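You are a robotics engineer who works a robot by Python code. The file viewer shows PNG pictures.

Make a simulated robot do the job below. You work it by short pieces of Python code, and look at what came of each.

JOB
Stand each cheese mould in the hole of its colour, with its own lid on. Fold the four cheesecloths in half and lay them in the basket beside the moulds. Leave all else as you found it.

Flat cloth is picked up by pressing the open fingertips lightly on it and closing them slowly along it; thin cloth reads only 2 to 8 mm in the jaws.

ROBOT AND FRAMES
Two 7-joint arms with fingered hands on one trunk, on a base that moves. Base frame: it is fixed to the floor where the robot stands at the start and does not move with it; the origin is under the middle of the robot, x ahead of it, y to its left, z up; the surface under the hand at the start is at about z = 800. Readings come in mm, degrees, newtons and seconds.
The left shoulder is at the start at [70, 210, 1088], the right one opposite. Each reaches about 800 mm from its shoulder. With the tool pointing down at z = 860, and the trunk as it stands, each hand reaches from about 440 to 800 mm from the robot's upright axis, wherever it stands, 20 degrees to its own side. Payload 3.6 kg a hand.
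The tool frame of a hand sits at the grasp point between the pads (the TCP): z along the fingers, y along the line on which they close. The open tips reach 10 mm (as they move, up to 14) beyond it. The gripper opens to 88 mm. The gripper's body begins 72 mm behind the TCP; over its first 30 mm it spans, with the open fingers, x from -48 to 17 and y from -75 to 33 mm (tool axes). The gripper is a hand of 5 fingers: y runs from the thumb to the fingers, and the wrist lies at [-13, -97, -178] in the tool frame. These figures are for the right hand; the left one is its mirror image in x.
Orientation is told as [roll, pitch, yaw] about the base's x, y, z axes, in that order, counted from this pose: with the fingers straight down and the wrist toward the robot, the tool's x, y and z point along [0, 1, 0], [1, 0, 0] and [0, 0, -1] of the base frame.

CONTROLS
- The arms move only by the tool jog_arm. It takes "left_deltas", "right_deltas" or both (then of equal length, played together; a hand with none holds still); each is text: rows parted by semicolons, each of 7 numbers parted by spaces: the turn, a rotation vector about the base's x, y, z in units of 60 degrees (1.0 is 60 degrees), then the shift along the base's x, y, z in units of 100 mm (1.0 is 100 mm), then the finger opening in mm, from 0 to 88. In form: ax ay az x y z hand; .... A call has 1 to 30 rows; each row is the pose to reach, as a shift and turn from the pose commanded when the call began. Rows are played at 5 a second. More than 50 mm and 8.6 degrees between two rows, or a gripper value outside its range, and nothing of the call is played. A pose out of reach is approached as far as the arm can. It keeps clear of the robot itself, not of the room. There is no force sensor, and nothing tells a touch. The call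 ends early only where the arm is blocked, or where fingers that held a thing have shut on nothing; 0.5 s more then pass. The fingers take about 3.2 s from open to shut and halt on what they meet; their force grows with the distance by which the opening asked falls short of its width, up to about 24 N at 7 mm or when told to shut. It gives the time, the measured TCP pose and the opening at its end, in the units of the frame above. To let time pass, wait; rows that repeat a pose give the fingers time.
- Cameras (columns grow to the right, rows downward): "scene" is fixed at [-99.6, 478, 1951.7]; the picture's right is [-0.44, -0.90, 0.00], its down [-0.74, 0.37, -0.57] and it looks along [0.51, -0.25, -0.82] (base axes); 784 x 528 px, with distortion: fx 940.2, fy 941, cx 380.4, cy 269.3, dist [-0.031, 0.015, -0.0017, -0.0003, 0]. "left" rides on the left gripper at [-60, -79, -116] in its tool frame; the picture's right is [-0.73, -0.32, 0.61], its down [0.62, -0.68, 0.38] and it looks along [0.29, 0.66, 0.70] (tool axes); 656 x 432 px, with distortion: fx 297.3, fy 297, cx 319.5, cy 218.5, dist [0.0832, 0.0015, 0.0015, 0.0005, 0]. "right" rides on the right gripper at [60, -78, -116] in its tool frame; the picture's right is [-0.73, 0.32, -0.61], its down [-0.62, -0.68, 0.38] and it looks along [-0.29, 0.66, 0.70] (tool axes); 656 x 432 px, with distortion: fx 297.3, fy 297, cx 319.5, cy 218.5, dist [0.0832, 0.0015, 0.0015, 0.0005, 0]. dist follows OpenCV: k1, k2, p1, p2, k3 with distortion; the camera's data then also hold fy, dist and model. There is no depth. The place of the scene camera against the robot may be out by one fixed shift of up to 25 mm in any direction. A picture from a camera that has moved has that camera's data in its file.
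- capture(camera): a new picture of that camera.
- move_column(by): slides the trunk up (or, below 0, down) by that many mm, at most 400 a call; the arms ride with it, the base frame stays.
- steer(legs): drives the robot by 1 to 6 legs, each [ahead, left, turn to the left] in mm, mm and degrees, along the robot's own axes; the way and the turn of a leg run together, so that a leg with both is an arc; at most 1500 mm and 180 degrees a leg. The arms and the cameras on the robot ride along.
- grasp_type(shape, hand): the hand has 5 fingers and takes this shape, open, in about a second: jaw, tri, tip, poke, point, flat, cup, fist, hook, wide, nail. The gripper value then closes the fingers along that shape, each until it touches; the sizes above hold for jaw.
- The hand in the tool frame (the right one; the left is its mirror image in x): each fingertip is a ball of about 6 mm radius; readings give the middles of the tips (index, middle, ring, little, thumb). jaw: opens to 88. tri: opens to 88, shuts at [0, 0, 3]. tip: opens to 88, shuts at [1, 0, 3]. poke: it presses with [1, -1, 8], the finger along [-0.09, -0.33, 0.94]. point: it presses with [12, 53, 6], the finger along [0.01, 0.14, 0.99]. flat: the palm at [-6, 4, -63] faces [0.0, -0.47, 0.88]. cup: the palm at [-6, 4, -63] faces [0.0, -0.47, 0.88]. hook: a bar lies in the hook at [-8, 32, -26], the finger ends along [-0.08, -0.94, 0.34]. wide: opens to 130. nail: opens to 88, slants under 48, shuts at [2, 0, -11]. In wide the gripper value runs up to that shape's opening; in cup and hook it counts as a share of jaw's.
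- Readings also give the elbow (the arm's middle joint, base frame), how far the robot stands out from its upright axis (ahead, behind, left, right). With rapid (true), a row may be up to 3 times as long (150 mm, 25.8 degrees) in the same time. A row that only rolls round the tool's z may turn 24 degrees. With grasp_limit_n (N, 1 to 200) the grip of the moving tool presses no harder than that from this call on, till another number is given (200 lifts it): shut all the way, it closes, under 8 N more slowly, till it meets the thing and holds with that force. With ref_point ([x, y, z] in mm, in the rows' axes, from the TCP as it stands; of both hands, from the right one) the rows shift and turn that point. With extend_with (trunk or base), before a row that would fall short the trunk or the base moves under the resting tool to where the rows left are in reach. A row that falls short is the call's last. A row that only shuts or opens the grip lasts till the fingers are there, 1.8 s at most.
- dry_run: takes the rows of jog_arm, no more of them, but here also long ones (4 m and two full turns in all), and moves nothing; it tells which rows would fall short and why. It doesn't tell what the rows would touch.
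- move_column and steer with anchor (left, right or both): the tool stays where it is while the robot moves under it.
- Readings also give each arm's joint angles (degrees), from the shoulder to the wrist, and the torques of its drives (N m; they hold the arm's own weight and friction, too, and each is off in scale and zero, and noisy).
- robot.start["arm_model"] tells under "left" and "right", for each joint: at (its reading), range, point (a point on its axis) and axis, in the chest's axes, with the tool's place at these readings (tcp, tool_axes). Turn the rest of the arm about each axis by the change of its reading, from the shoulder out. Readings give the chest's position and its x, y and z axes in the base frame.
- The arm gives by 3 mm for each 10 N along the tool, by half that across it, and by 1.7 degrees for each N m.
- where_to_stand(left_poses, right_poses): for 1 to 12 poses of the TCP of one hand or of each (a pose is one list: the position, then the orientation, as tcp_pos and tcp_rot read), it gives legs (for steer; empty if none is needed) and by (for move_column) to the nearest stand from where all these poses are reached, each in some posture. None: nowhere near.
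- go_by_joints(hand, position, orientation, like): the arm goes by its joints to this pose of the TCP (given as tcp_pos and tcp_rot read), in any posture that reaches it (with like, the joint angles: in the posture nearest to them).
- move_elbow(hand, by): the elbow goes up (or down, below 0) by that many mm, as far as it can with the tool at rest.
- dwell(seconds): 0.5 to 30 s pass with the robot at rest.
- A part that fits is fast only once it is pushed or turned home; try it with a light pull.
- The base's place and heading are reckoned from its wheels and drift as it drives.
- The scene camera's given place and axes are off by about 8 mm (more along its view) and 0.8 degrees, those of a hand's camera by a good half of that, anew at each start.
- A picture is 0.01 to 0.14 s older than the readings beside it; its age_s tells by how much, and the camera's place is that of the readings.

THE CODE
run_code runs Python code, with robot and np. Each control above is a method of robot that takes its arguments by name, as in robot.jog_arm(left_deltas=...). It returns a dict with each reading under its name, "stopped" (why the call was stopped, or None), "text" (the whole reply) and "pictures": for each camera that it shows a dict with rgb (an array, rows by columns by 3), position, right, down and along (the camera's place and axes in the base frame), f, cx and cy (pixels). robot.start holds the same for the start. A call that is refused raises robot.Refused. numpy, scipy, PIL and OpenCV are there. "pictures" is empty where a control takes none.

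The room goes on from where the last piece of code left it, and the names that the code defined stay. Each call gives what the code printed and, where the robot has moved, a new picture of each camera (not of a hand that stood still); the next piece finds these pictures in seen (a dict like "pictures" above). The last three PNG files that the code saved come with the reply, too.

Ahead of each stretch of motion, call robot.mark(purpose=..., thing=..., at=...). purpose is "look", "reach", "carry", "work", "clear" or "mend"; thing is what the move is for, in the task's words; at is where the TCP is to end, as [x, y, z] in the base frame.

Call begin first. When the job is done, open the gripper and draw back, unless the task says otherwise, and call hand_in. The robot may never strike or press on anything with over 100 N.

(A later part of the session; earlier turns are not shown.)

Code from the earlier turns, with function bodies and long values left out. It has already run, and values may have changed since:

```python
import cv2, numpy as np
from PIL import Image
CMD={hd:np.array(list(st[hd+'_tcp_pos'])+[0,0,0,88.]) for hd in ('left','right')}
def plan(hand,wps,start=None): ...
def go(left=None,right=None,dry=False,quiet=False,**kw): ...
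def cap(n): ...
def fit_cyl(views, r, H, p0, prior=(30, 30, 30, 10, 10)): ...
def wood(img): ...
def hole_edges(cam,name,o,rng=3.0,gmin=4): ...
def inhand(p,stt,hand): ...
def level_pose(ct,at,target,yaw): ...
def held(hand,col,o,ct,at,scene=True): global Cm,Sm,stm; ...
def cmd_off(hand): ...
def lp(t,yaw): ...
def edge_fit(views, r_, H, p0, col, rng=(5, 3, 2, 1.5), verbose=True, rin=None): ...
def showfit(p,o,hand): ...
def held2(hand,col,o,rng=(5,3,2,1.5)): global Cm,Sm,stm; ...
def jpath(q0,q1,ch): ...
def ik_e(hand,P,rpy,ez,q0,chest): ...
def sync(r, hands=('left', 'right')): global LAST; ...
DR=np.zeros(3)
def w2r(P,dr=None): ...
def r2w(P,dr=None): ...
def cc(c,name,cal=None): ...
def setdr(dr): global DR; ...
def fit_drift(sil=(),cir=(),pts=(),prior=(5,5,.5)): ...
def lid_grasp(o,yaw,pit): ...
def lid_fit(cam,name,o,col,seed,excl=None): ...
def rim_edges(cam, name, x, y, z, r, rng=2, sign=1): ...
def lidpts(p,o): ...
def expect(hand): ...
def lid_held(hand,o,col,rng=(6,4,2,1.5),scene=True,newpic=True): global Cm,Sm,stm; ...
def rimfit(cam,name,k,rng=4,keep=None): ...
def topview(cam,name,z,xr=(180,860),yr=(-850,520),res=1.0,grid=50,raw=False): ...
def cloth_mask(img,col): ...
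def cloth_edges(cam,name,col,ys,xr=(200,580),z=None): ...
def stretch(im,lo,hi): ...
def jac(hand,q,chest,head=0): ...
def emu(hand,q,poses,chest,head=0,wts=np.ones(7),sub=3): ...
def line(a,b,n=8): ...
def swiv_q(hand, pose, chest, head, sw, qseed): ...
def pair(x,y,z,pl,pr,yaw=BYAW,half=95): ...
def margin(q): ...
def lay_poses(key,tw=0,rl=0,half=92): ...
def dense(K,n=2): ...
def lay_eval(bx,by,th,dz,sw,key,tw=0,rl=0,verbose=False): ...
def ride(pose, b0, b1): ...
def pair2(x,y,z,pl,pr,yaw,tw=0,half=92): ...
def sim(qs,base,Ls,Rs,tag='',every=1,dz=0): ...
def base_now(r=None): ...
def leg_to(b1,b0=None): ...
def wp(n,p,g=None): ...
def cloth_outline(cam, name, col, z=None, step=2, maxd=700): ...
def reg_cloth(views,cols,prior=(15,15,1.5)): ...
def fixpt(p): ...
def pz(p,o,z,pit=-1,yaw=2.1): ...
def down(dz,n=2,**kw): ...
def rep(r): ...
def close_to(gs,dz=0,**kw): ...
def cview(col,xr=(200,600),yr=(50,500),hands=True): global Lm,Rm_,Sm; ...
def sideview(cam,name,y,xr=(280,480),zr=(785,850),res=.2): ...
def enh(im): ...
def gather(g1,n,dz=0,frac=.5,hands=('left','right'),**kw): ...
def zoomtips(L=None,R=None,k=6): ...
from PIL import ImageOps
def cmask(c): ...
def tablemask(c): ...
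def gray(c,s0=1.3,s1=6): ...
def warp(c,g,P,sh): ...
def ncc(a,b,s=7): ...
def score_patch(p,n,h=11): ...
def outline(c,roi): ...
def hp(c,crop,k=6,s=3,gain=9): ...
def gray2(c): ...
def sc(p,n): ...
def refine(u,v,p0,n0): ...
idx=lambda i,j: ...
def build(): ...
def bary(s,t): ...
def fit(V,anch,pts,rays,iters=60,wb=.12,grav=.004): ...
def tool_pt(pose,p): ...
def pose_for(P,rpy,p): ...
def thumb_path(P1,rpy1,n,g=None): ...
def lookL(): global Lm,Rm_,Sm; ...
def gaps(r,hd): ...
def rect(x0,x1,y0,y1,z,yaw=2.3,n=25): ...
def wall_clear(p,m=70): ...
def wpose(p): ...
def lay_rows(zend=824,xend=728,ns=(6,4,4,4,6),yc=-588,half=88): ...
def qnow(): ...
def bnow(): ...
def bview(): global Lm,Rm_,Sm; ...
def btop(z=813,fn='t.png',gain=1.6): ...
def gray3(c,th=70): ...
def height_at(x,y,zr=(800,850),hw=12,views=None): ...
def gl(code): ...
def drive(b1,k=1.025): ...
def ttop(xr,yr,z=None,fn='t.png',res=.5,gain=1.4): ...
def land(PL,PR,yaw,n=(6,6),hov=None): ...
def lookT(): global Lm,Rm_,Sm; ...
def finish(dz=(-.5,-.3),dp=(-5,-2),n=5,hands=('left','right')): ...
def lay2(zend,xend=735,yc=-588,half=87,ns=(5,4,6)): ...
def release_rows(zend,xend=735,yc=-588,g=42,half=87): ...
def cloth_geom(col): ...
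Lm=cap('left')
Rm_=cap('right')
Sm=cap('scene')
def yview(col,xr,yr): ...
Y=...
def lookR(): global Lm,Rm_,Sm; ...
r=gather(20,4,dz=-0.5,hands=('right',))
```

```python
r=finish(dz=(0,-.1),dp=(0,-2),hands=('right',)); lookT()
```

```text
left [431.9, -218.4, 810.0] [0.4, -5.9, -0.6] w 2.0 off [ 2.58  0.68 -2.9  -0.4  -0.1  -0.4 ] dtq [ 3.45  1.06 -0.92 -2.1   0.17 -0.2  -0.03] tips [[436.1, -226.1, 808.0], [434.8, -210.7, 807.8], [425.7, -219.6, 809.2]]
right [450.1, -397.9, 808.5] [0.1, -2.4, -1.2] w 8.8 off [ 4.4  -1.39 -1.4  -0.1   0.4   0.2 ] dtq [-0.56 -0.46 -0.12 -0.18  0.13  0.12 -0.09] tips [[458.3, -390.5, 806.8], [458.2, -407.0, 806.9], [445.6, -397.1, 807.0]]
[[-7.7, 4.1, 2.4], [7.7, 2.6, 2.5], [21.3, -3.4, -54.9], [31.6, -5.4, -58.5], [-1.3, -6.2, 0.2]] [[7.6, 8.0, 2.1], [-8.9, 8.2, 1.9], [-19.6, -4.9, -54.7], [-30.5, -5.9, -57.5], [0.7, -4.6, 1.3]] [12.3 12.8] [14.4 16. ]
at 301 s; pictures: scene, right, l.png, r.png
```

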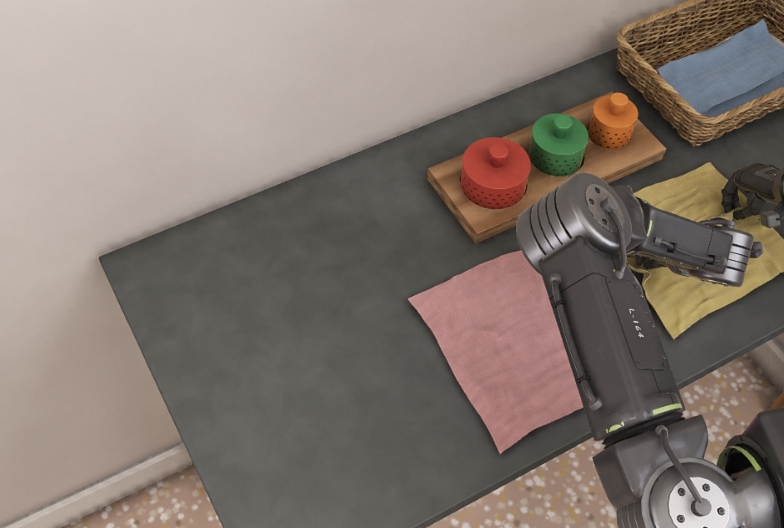

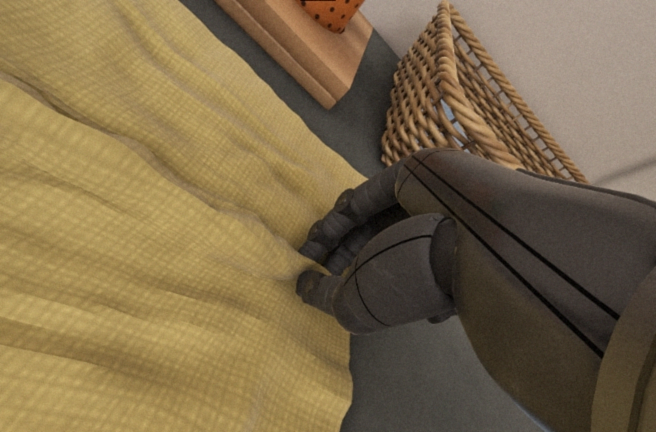

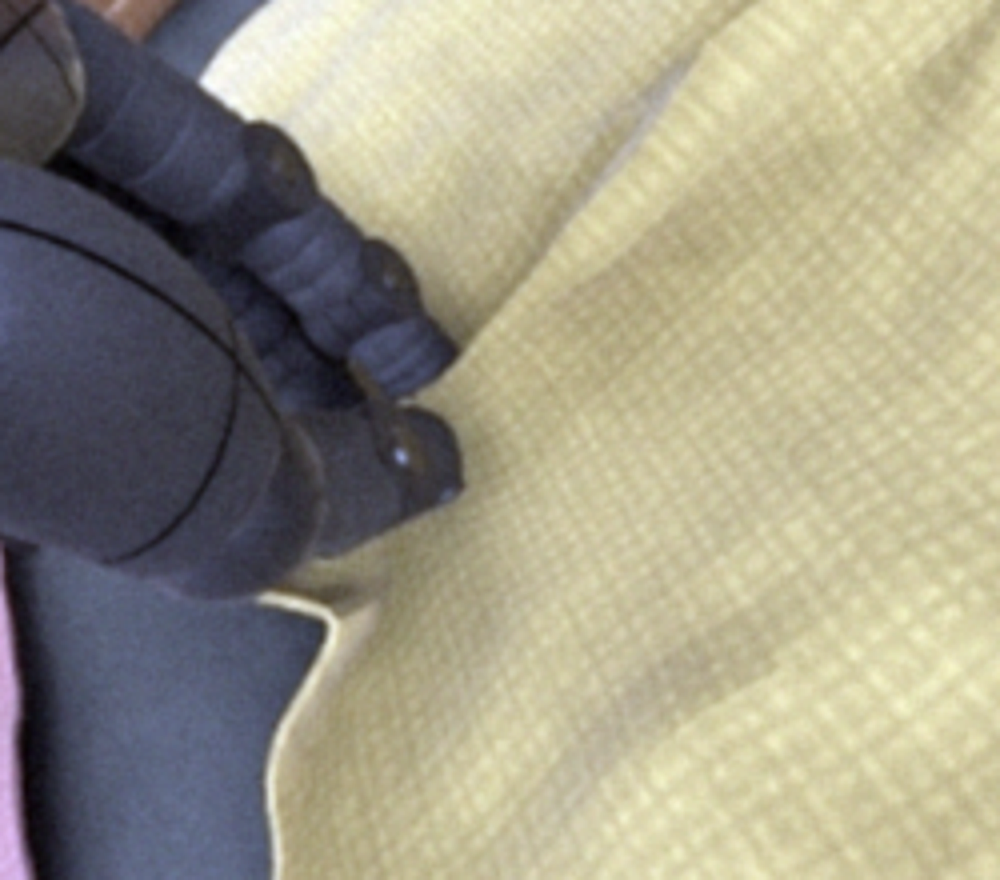

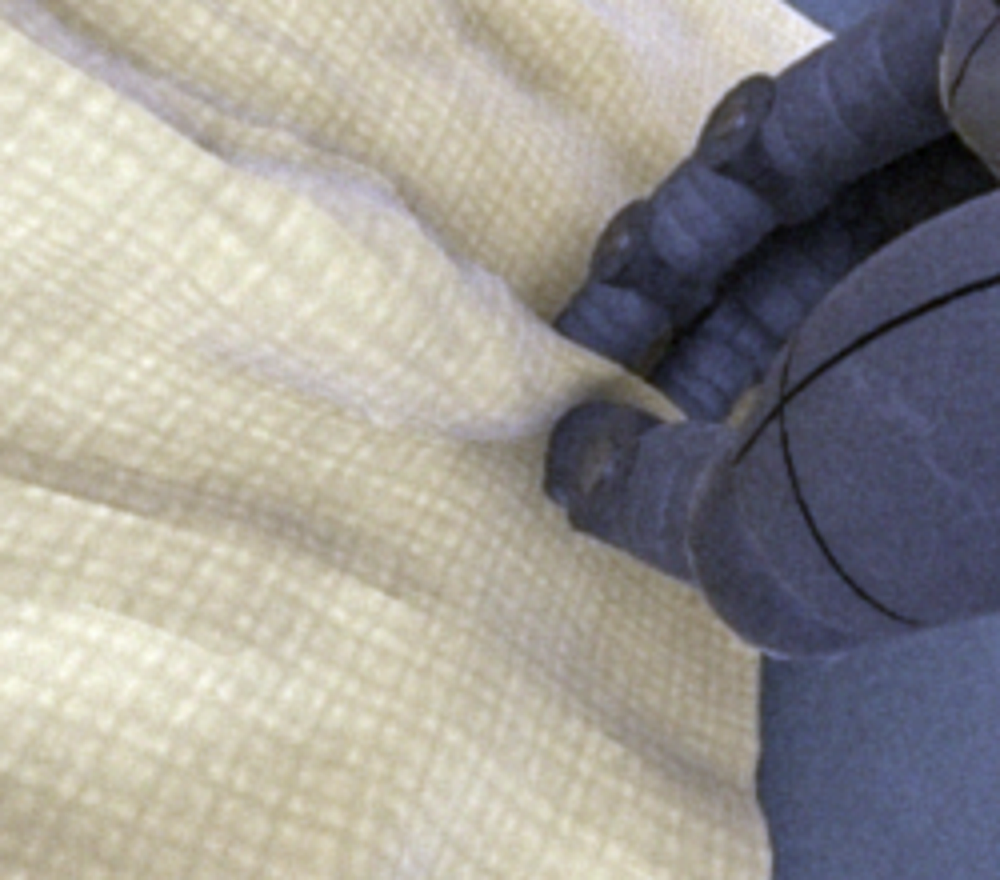

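```python
robot.mark(purpose='work',thing='yellow cheesecloth: lift by its middle so it folds in half',at=[418,-392,957])
r=go(left=[(5,CMD['left'][:3]+[-1,-1.5,24],None,None)],right=[(5,CMD['right'][:3]+[-3,1.5,24],None,None)],quiet=True); rep(r)
print(r['left_fingertips'],r['right_fingertips'],gaps(r,'left'),gaps(r,'right')); lookT()
```

```text
left [432.2, -221.3, 832.0] [0.4, -5.9, -0.6] w 1.7 off [ 1.28  2.08 -0.9  -0.4  -0.1  -0.4 ] dtq [ 4.53  1.18 -0.13 -2.03  0.01 -0.34 -0.01] tips [[436.4, -229.0, 830.0], [435.1, -213.6, 829.8], [426.1, -221.7, 831.7]]
right [449.9, -397.4, 830.5] [0.1, -2.4, -1.2] w 6.5 off [ 1.6  -0.39  0.6  -0.1   0.4   0.2 ] dtq [ 1.11 -0.47  0.83  0.5   0.07  0.29  0.02] tips [[458.2, -391.7, 828.8], [456.1, -405.1, 828.8], [445.4, -396.6, 829.0]]
[[-7.7, 4.1, 2.4], [7.7, 2.6, 2.5], [21.3, -3.4, -54.9], [31.6, -5.4, -58.5], [-0.5, -6.1, -0.3]] [[5.9, 8.1, 2.1], [-7.6, 6.3, 2.0], [-20.8, -4.2, -54.8], [-31.0, -5.3, -59.2], [0.7, -4.6, 1.3]] [12.8 12.3] [13.7 13.7]
at 303 s; pictures: scene, right, left, l.png, r.png
```

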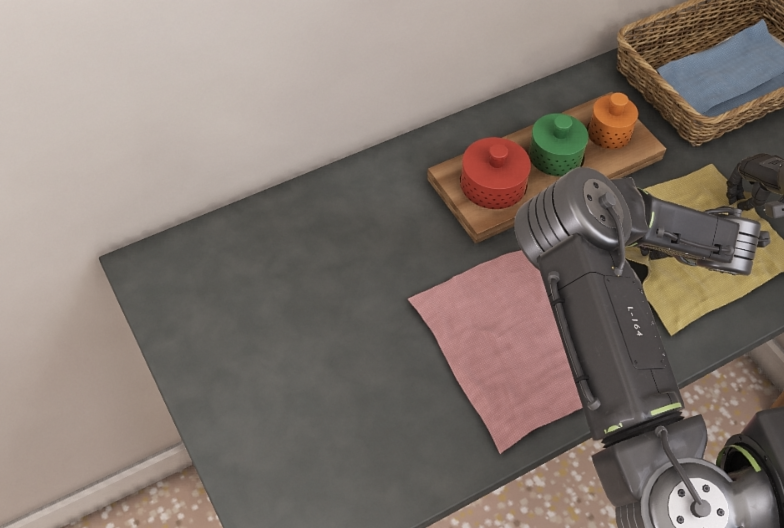

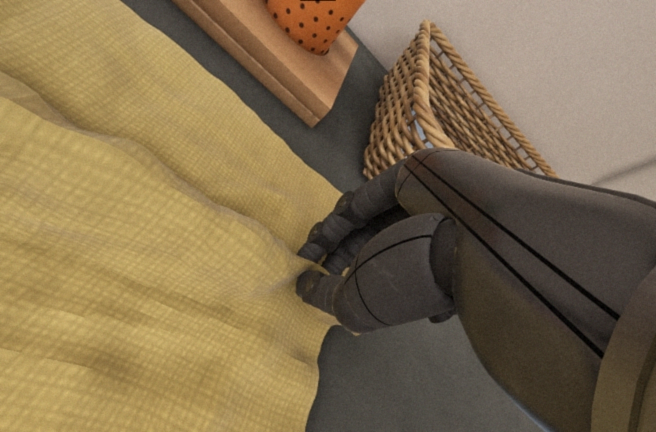

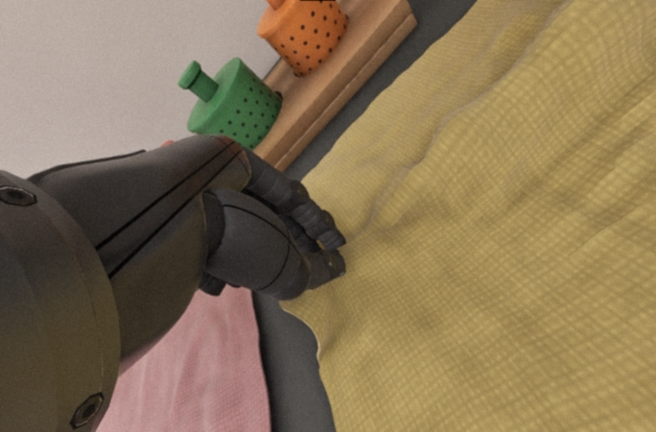

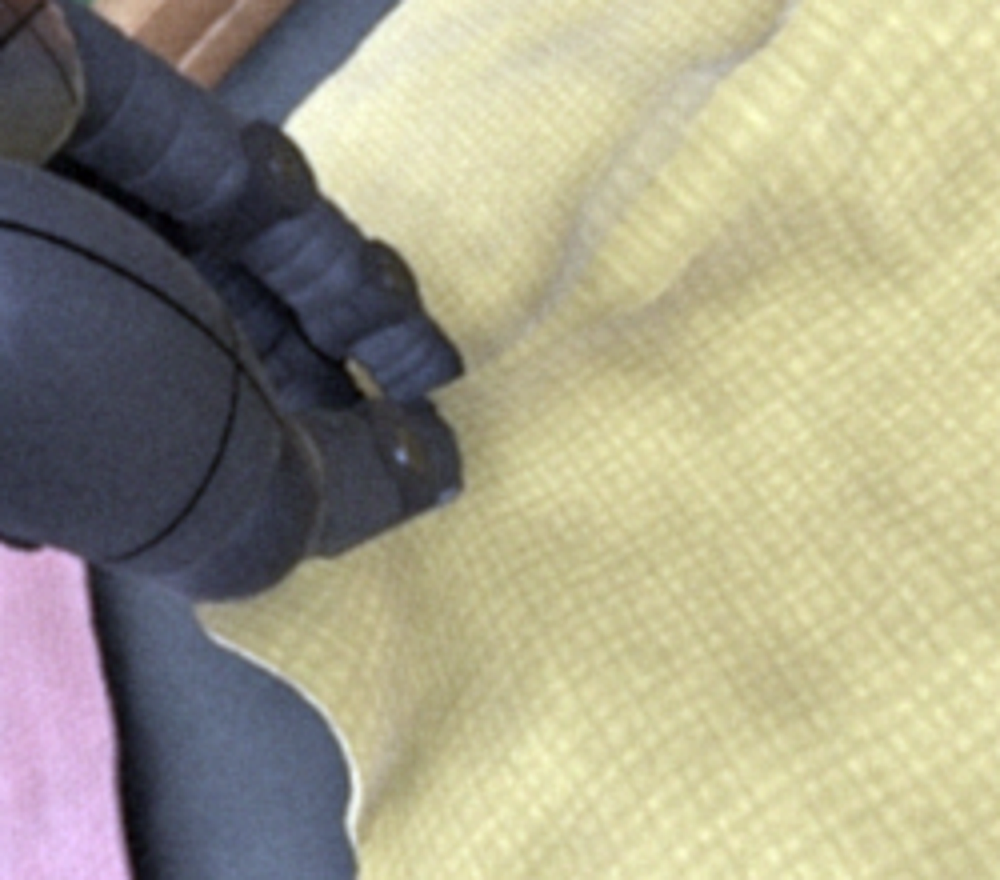

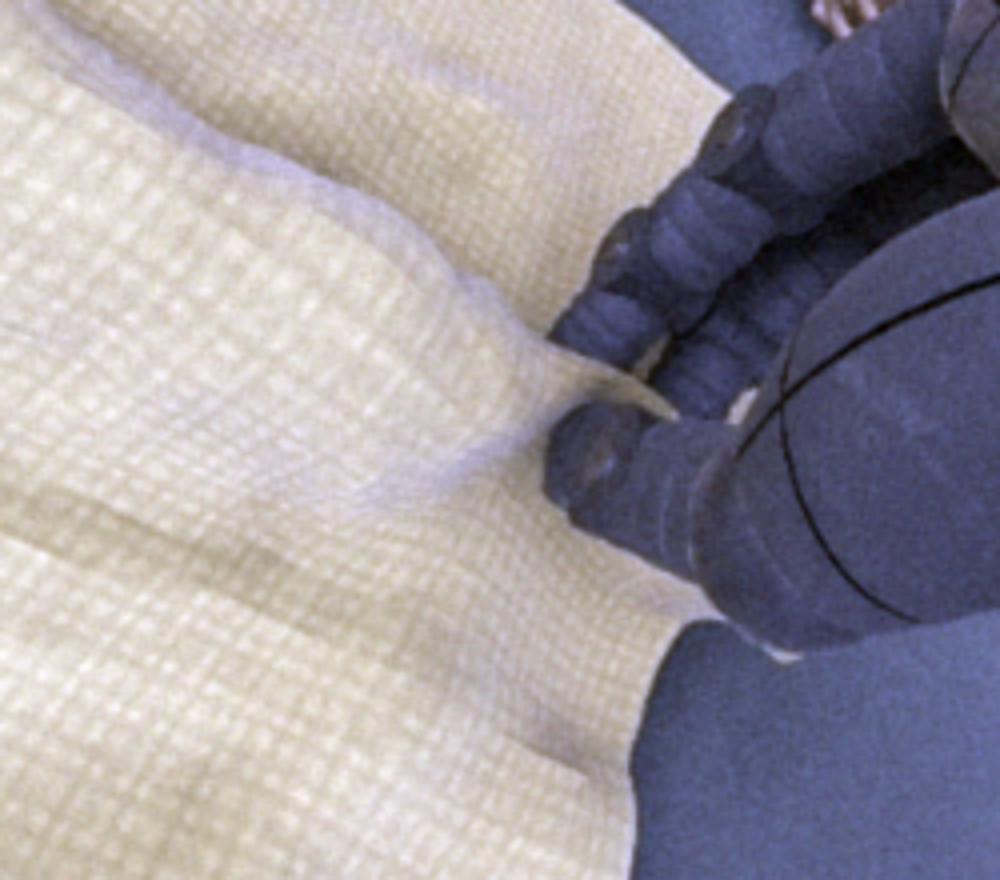

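```python
r=go(left=[(6,[428,-220,890],[0,-11,-2],None)],right=[(6,[440,-394,890],[0,2,-2],None)],quiet=True); rep(r)
print(r['left_fingertips'],r['right_fingertips'],gaps(r,'left'),gaps(r,'right')); lookT()
```

```text
left [426.4, -221.9, 891.1] [0.5, -10.8, -1.7] w 1.7 off [ 1.6  1.9 -1.1 -0.5 -0.2 -0.3] dtq [ 4.62  1.66 -0.3  -2.65  0.07 -0.37 -0.05] tips [[430.7, -229.7, 889.4], [429.6, -214.3, 889.2], [420.3, -222.2, 890.2]]
right [439.1, -394.2, 889.2] [0.1, 1.8, -2.2] w 6.5 off [ 0.9  0.2  0.8 -0.1  0.2  0.2] dtq [ 1.15 -1.59  0.74  0.08  0.2   0.23  0.04] tips [[447.4, -388.6, 886.9], [445.0, -402.0, 887.0], [434.5, -393.3, 888.0]]
[[-7.7, 4.1, 2.4], [7.7, 2.6, 2.5], [21.3, -3.4, -54.9], [31.6, -5.4, -58.5], [-0.5, -6.1, -0.3]] [[5.9, 8.1, 2.1], [-7.6, 6.3, 2.0], [-20.8, -4.2, -54.8], [-31.0, -5.3, -59.2], [0.7, -4.6, 1.3]] [12.8 12.3] [13.7 13.7]
at 305 s; pictures: scene, right, left, l.png, r.png
```

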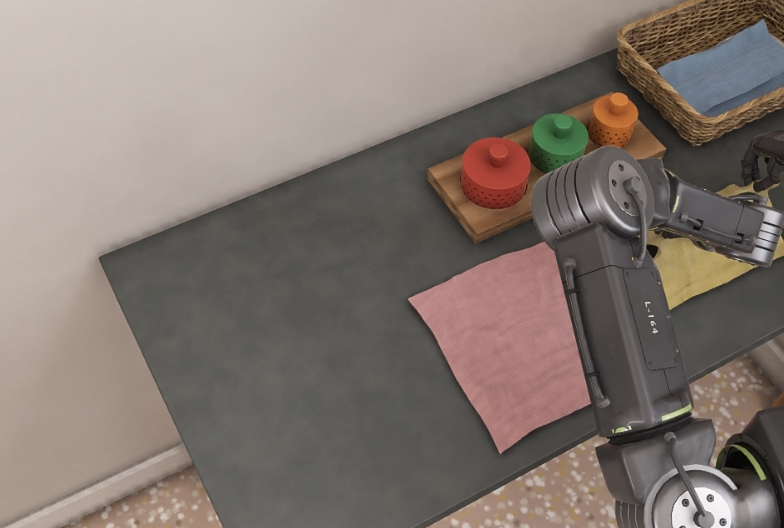

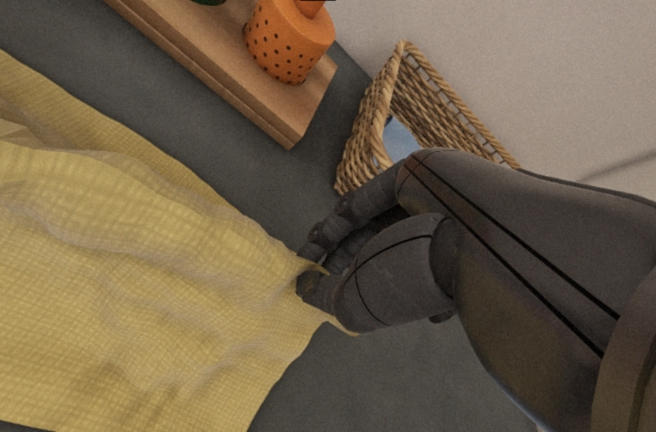

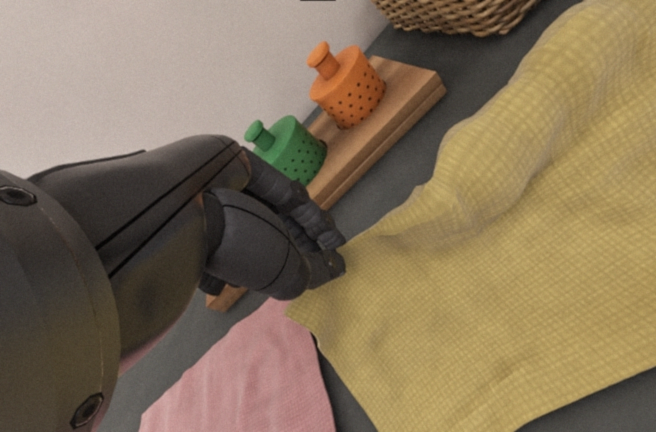

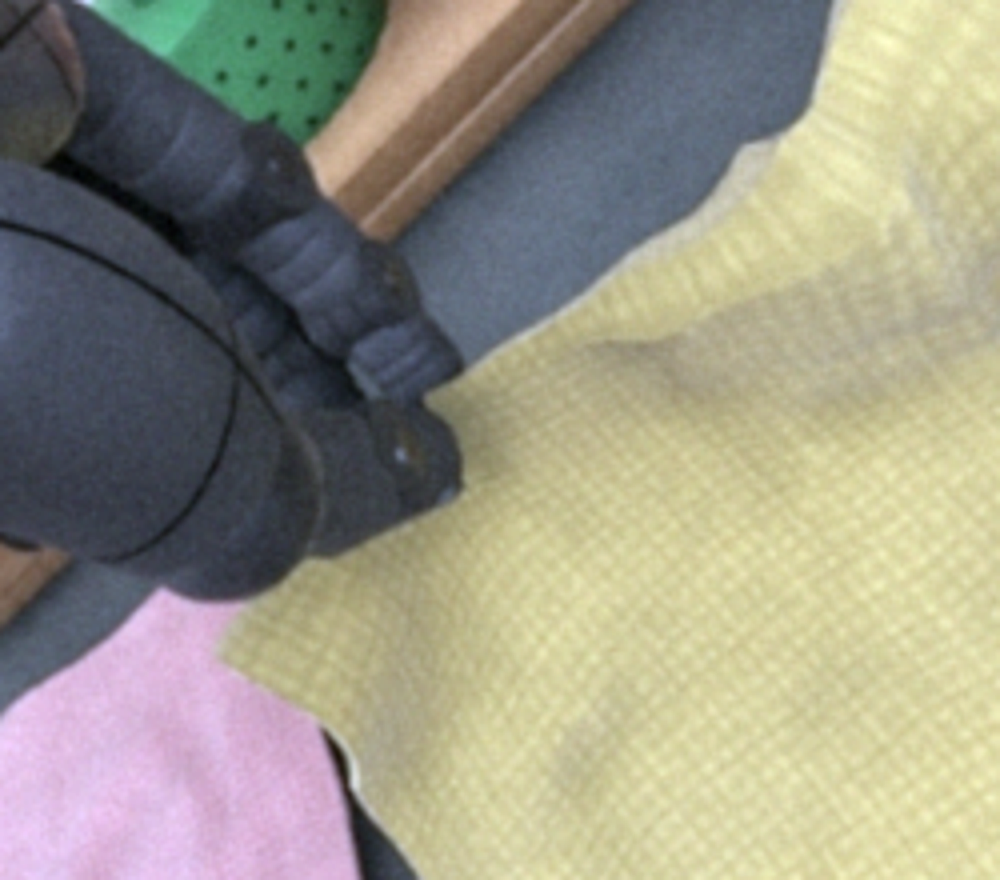

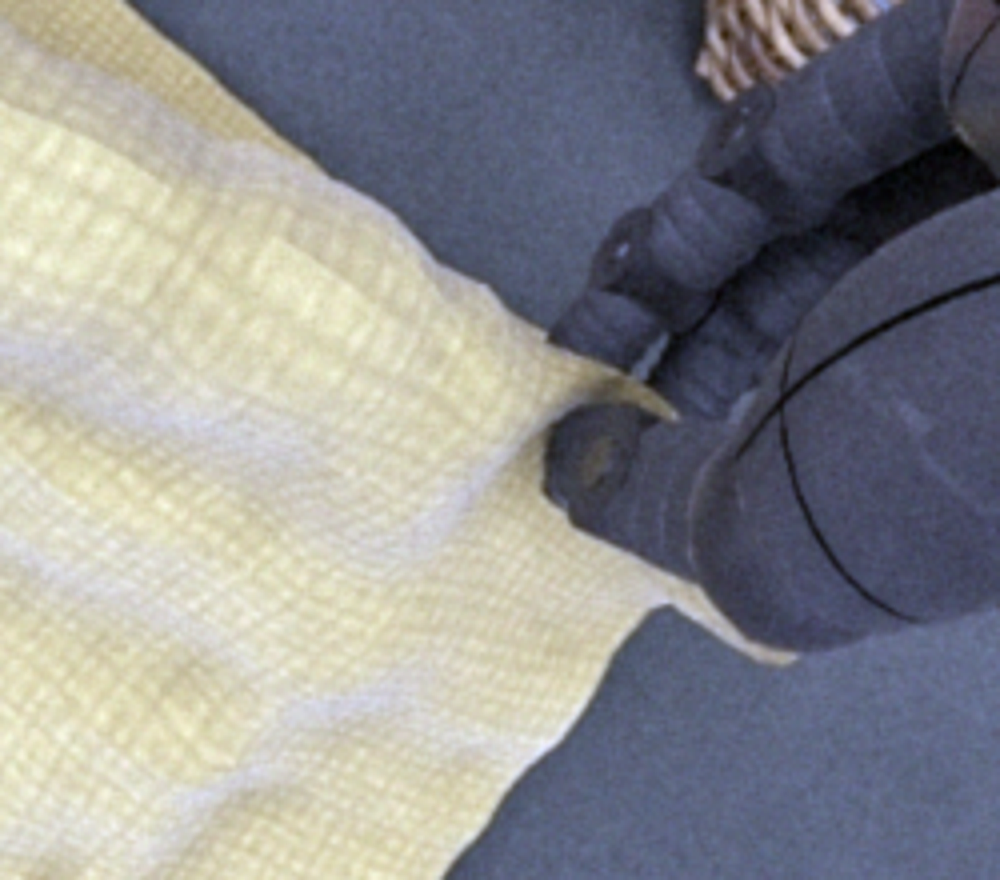

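```python
def LSr_(): 
    p=w2r([81,-203,0]); return (p[0],p[1],-22.3+DR[2])
def carry_pose(half=89,k=(530,-478,957,-16,9,-6,-6)):
    return [ride(wpose(p),LSr_(),bnow()) for p in pair2(*k,half=half)]
C=carry_pose(); print(C,LSr_())
YL=plan('left',[wp(8,C[0])]); YR=plan('right',[wp(8,C[1])])
_=sim(qnow(),bnow(),YL[:,:6],YR[:,:6],'lift',8)
r=go(left=YL,right=YR); print(gaps(r,'left'),gaps(r,'right'))
Lm=cap('left'); Rm_=cap('right'); Sm=cap('scene')
```

```text
[array([ 402.23, -212.86,  957.  ,    0.  ,  -16.  ,   -3.79]), array([ 409.08, -390.72,  957.  ,    0.  ,    9.  ,   -3.79])] (np.float64(87.8652270102113), np.float64(-196.24423523128712), np.float64(-21.305889829729043))
lift min wall clearance 171 max err 0.2 0.2
   L [ 125.   11. -120.  118.   62.  -78.  123.] R [ 113.   46. -108.  104.   84.  -66.   50.] [  99. -567. 1169.] 173
t 307.2 stopped: None base [-79.1, -92.3, -14.2] chest [-77.0, -95.5, 1085.3]
  left [400.8, -214.8, 958.5] [0.3, -15.7, -3.4] w 1.7 cmd [ 402.2 -212.9  957.     0.   -16.    -3.8    0. ] q [131.3, 6.2, -124.7, 117.4, 66.1, -72.5, 125.7] tq [10.61, 1.16, 3.19, -3.8, -0.37, -0.22, 0.04] elbow [276.0, 43.0, 1276.0]
  right [407.5, -390.8, 956.7] [-0.2, 8.4, -4.1] w 6.5 cmd [ 409.1 -390.7  957.     0.     9.    -3.8    0. ] q [113.7, 46.6, -109.3, 105.0, 83.0, -65.1, 50.8] tq [13.2, -2.33, 5.33, -2.13, -0.47, 0.07, -0.1] elbow [96.0, -565.0, 1169.0]
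[12.8 12.3] [13.7 13.7]
at 307 s; pictures: scene, right, left
```

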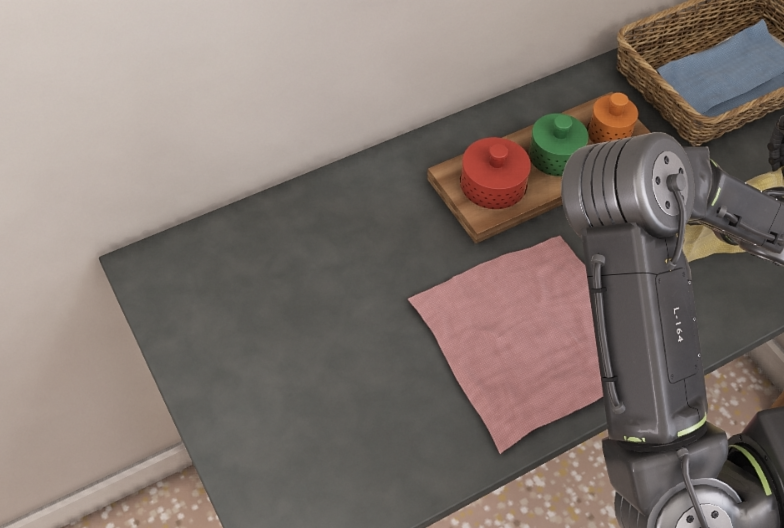

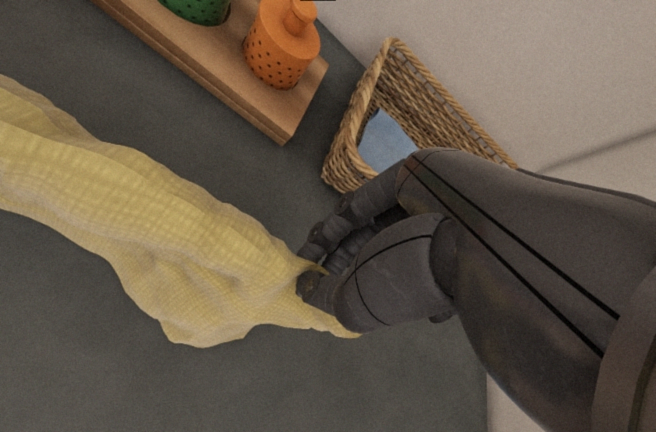

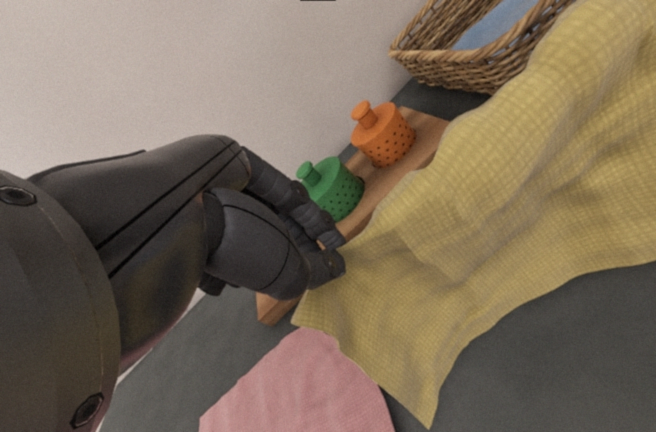

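```python
robot.mark(purpose='carry',thing='folded yellow cheesecloth into the basket',at=[752,-660,839])
r=drive(LSr_(),k=1.015); print(gaps(r,'left'),gaps(r,'right')); bview()
```

```text
t 310.0 stopped: None base [89.1, -199.0, -21.2] chest [92.2, -199.6, 1085.4]
  left [551.0, -377.8, 958.4] [0.3, -15.8, -10.7] w 1.7 cmd [ 552.4 -375.9  956.9    0.   -16.1  -11.1    0. ] q [131.3, 6.2, -124.7, 117.6, 65.9, -72.6, 126.0] tq [9.73, 1.74, 3.23, -3.82, -0.49, -0.21, 0.04] elbow [460.0, -106.0, 1276.0]
  right [535.8, -553.4, 956.8] [0.0, 8.6, -11.2] w 6.5 cmd [ 537.4 -553.3  957.1    0.2    9.2  -10.9    0. ] q [113.6, 46.6, -109.2, 104.9, 83.2, -65.1, 50.6] tq [12.95, -2.51, 5.54, -1.72, -0.4, 0.0, -0.03] elbow [205.0, -687.0, 1169.0]
[12.8 12.3] [13.7 13.7]
at 310 s; pictures: scene, right, left, r.png, l.png
```

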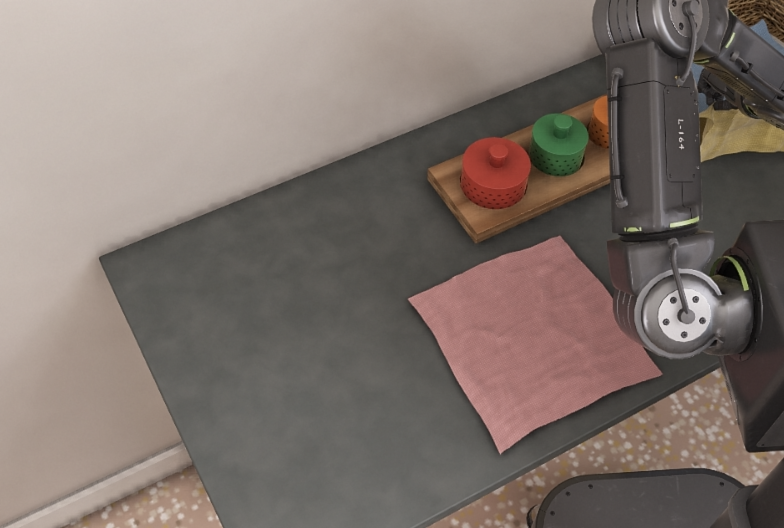

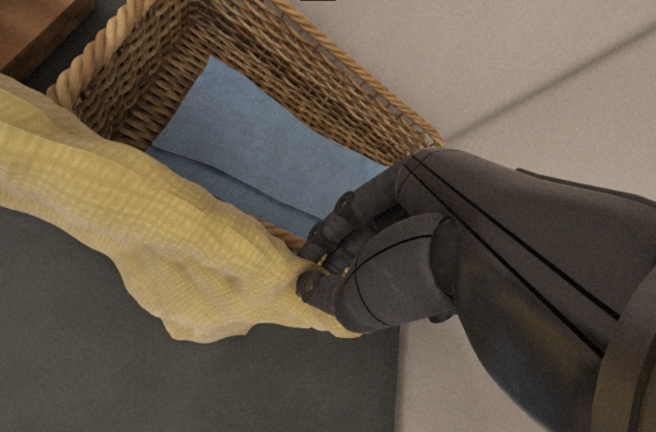

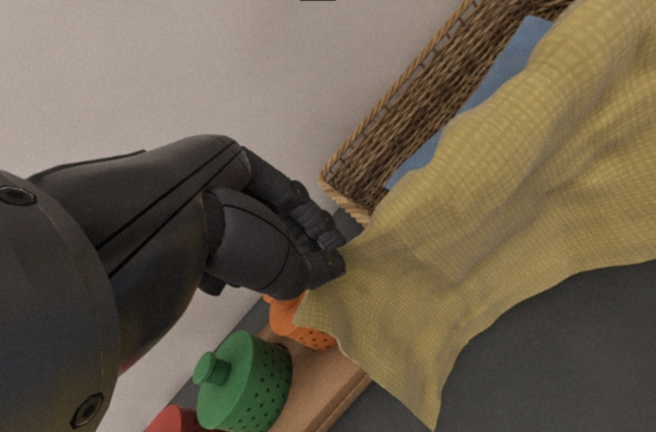

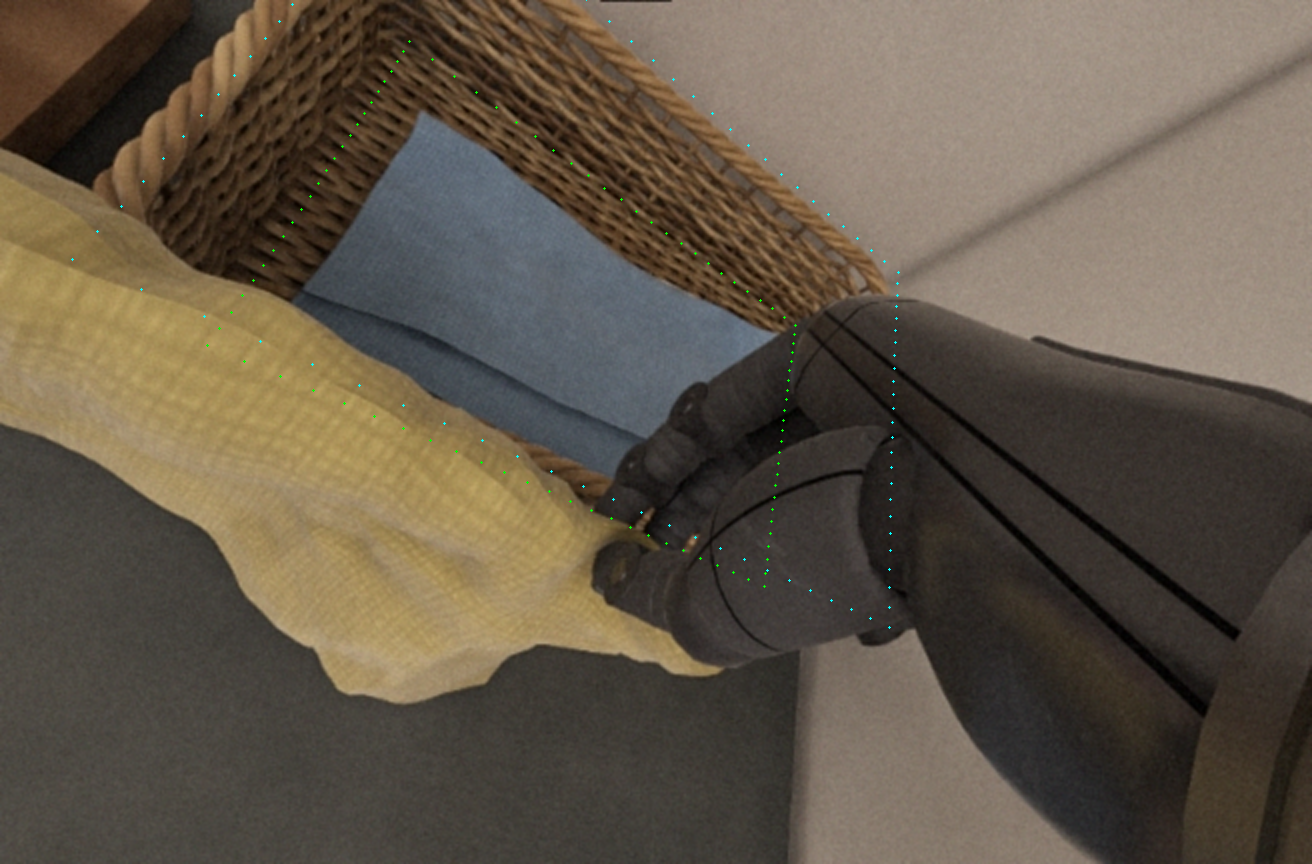

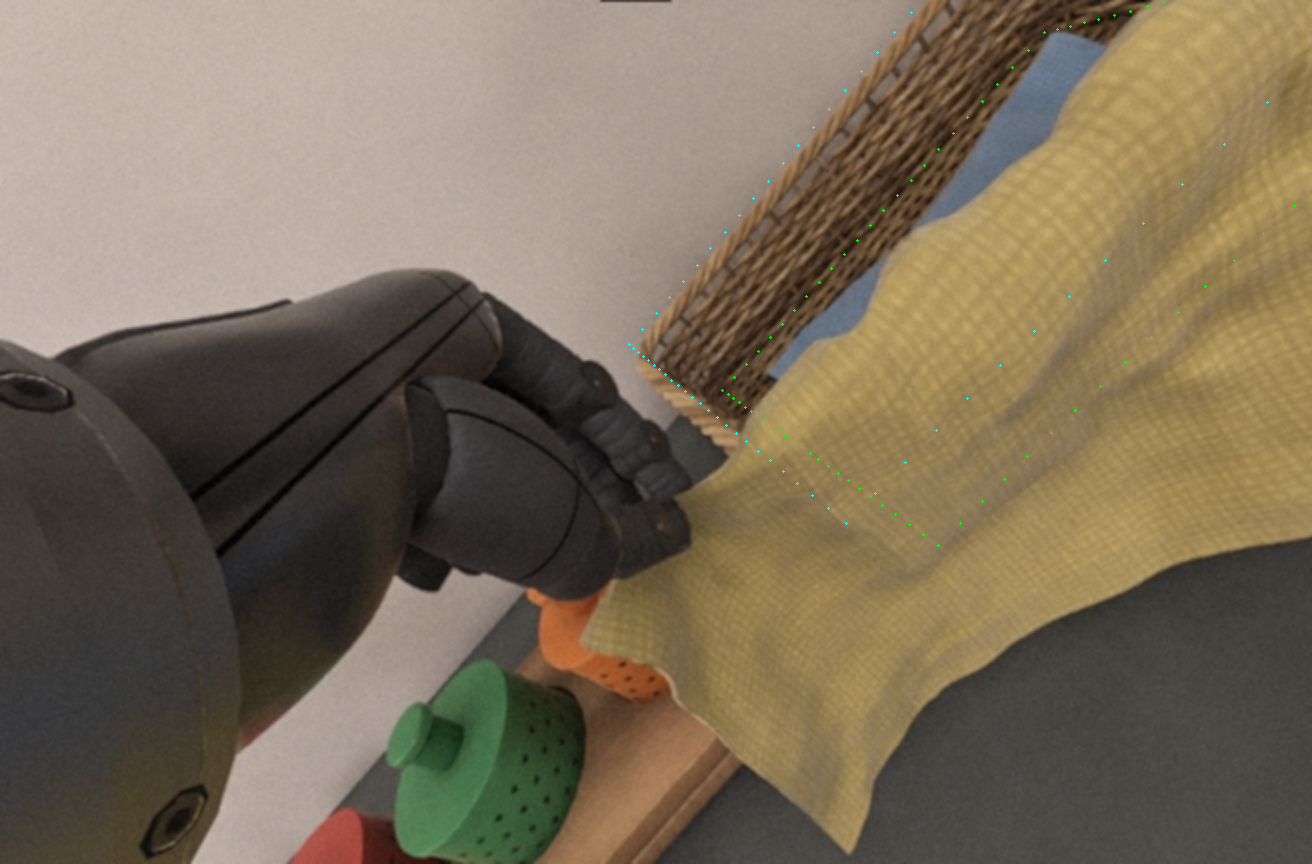

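```python
def lay3(zend,xend=735,yc=-588,half=90,ns=(6,4,4,4,6)):
    dz=zend-824
    KF=[(546,yc+6,958,-18,16,2.3,-10),(605,yc,947,-17,10,2.3,-10),(652,yc,900+dz*.6,-16,2,2.3,-8),(693,yc,860+dz*.85,-16,-8,2.3,-7),(xend,yc,zend,-17,-18,2.3,-6)]
    K=[[wpose(p) for p in pair2(*k,half=half)] for k in KF]
    return plan('left',[wp(n,k[0]) for n,k in zip(ns,K)]),plan('right',[wp(n,k[1]) for n,k in zip(ns,K)])
YL,YR=lay3(839); print(YL[-1],YR[-1])
_=sim(qnow(),bnow(),YL[:,:6],YR[:,:6],'lay',4)
r=go(left=YL,right=YR); print(gaps(r,'left'),gaps(r,'right'),cmd_off('left'),cmd_off('right')); Lm=cap('left'); Rm_=cap('right'); Sm=cap('scene'); btop(z=828)
```

```text
[ 743.27 -479.99  839.      0.    -17.     -2.71    0.  ] [ 753.62 -659.69  839.      0.    -18.     -2.71    0.  ]
lay min wall clearance 42 max err 0.3 0.2
   L [ 127.   -5. -122.  101.   70.  -75.  123.] R [ 110.   46. -108.   87.   94.  -67.   27.] [ 211. -690. 1160.] 43
   L [ 123.   -9. -123.   89.   71.  -73.  118.] R [ 106.   40. -107.   70.   98.  -67.   15.] [ 244. -673. 1151.] 57
   L [ 116.   -8. -127.   78.   70.  -67.  111.] R [ 101.   33. -105.   59.   97.  -57.   11.] [ 276. -653. 1130.] 75
   L [ 108.  -10. -131.   67.   68.  -63.  108.] R [  93.   30. -104.   53.   95.  -43.    7.] [ 294. -641. 1098.] 86
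   L [ 101.  -11. -133.   55.   67.  -58.  103.] R [  86.   25. -101.   44.   95.  -30.    1.] [ 310. -624. 1064.] 103
   L [  95.  -13. -135.   45.   67.  -55.   99.] R [ 81.  20. -94.  33. 101. -24. -11.] [ 325. -600. 1037.] 126
t 317.7 stopped: None base [89.1, -199.1, -21.2] chest [93.6, -200.4, 1084.8]
  left [742.3, -482.5, 840.1] [0.3, -16.7, -2.5] w 1.7 cmd [ 743.3 -480.   839.     0.   -17.    -2.7    0. ] q [81.9, -7.0, -97.9, 44.2, 34.2, -68.3, 87.2] tq [15.39, -1.1, 3.33, -1.13, -0.62, 0.03, 0.1] elbow [485.0, -197.0, 1039.0]
  right [751.8, -660.1, 839.1] [0.1, -18.5, -3.2] w 6.5 cmd [ 753.6 -659.7  839.     0.   -18.    -2.7    0. ] q [81.5, 22.0, -95.8, 37.9, 96.5, -22.6, -5.1] tq [17.51, -0.01, 4.03, -0.95, -0.15, 0.3, -0.01] elbow [318.0, -607.0, 1038.0]
[12.8 12.3] [13.7 13.7] [ 0.97  2.51 -1.1  -0.3  -0.3  -0.21] [ 1.82  0.41 -0.1  -0.1   0.5   0.49]
at 318 s; pictures: scene, right, left, t.png
```

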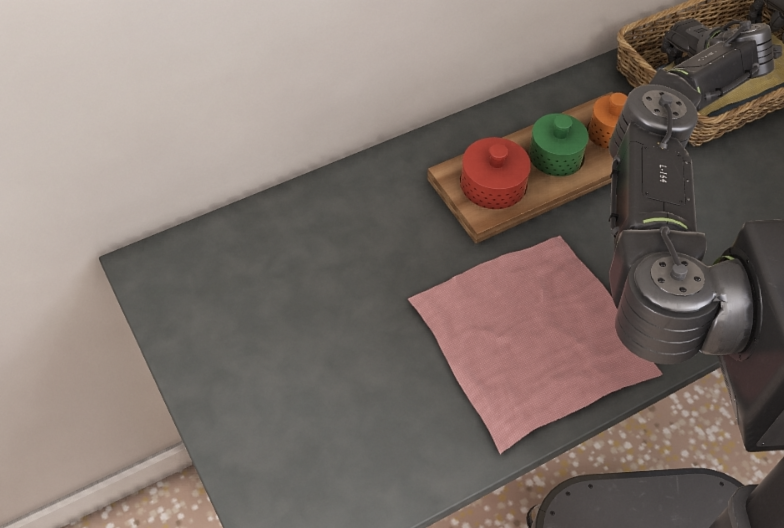

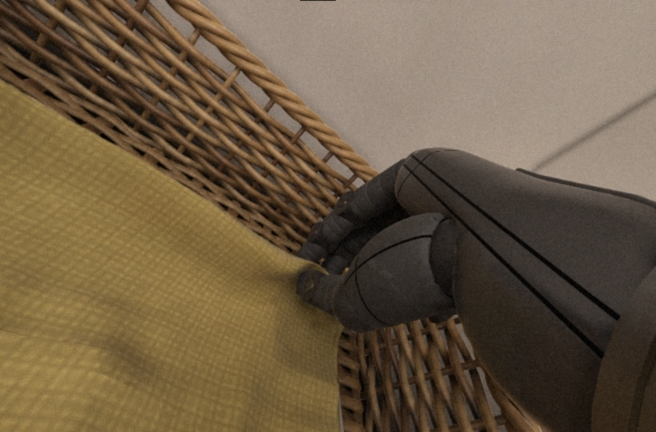

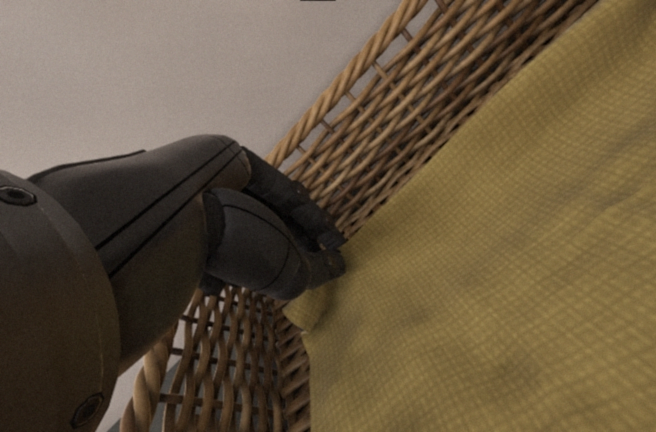

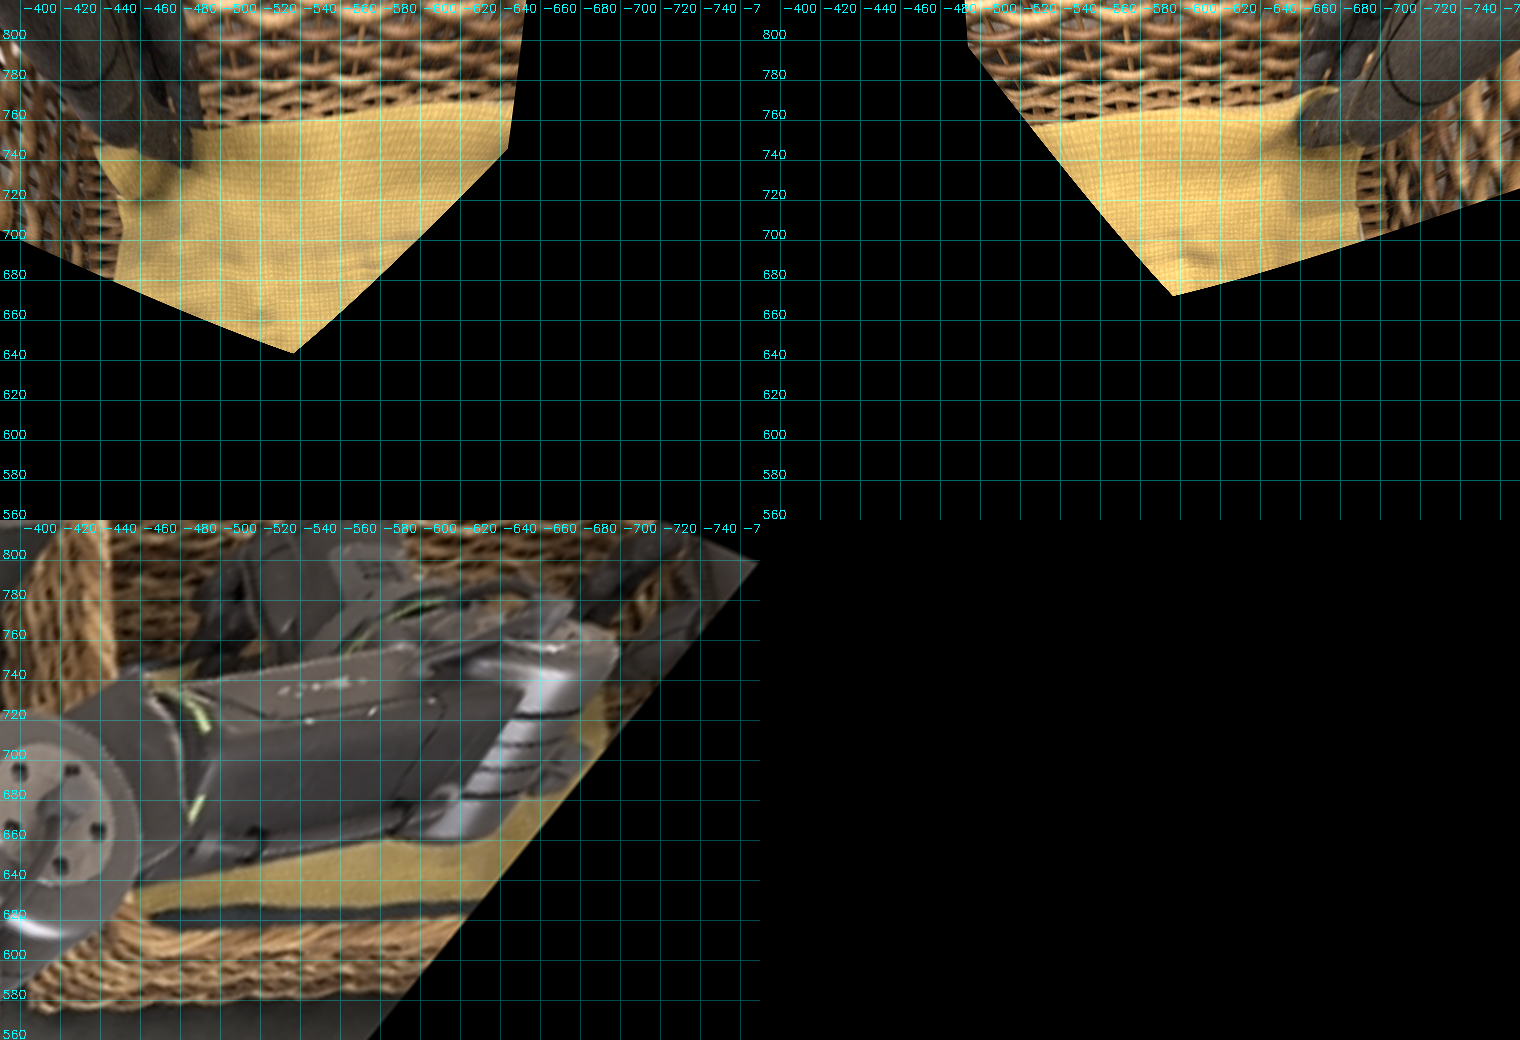

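```python
robot.mark(purpose='clear',thing='yellow cheesecloth: let go and draw back',at=[690,-660,938])
YL,YR=release_rows(839,half=90)
r=go(left=YL,right=YR); Lm=cap('left'); Rm_=cap('right'); Sm=cap('scene'); btop(z=826)
Image.fromarray(np.clip(Lm['rgb']*1.5,0,255).astype(np.uint8)[:,300:]).resize((1068,1296),Image.BICUBIC).save('l.png'); Image.fromarray(np.clip(Rm_['rgb']*1.5,0,255).astype(np.uint8)[:,:400]).resize((1200,1296),Image.BICUBIC).save('r.png')
```

```text
t 322.5 stopped: None base [89.1, -199.1, -21.2] chest [93.6, -200.3, 1085.3]
  left [678.8, -482.8, 939.7] [0.4, -10.9, -4.2] w 41.5 cmd [ 680.3 -481.1  938.     0.   -11.    -4.7   42. ] q [97.0, -1.3, -98.6, 65.0, 51.8, -81.4, 88.4] tq [14.12, -0.05, 4.64, -1.87, -0.55, 0.1, 0.07] elbow [502.0, -171.0, 1118.0]
  right [689.7, -660.7, 937.2] [-0.3, 5.3, -4.8] w 41.1 cmd [ 690.6 -660.8  938.     0.     6.    -4.7   42. ] q [97.7, 22.9, -101.0, 40.4, 100.0, -58.3, 0.4] tq [17.23, -1.28, 3.83, -1.82, -0.24, 0.17, -0.09] elbow [317.0, -612.0, 1119.0]
at 322 s; pictures: scene, right, left, t.png, l.png, r.png
```

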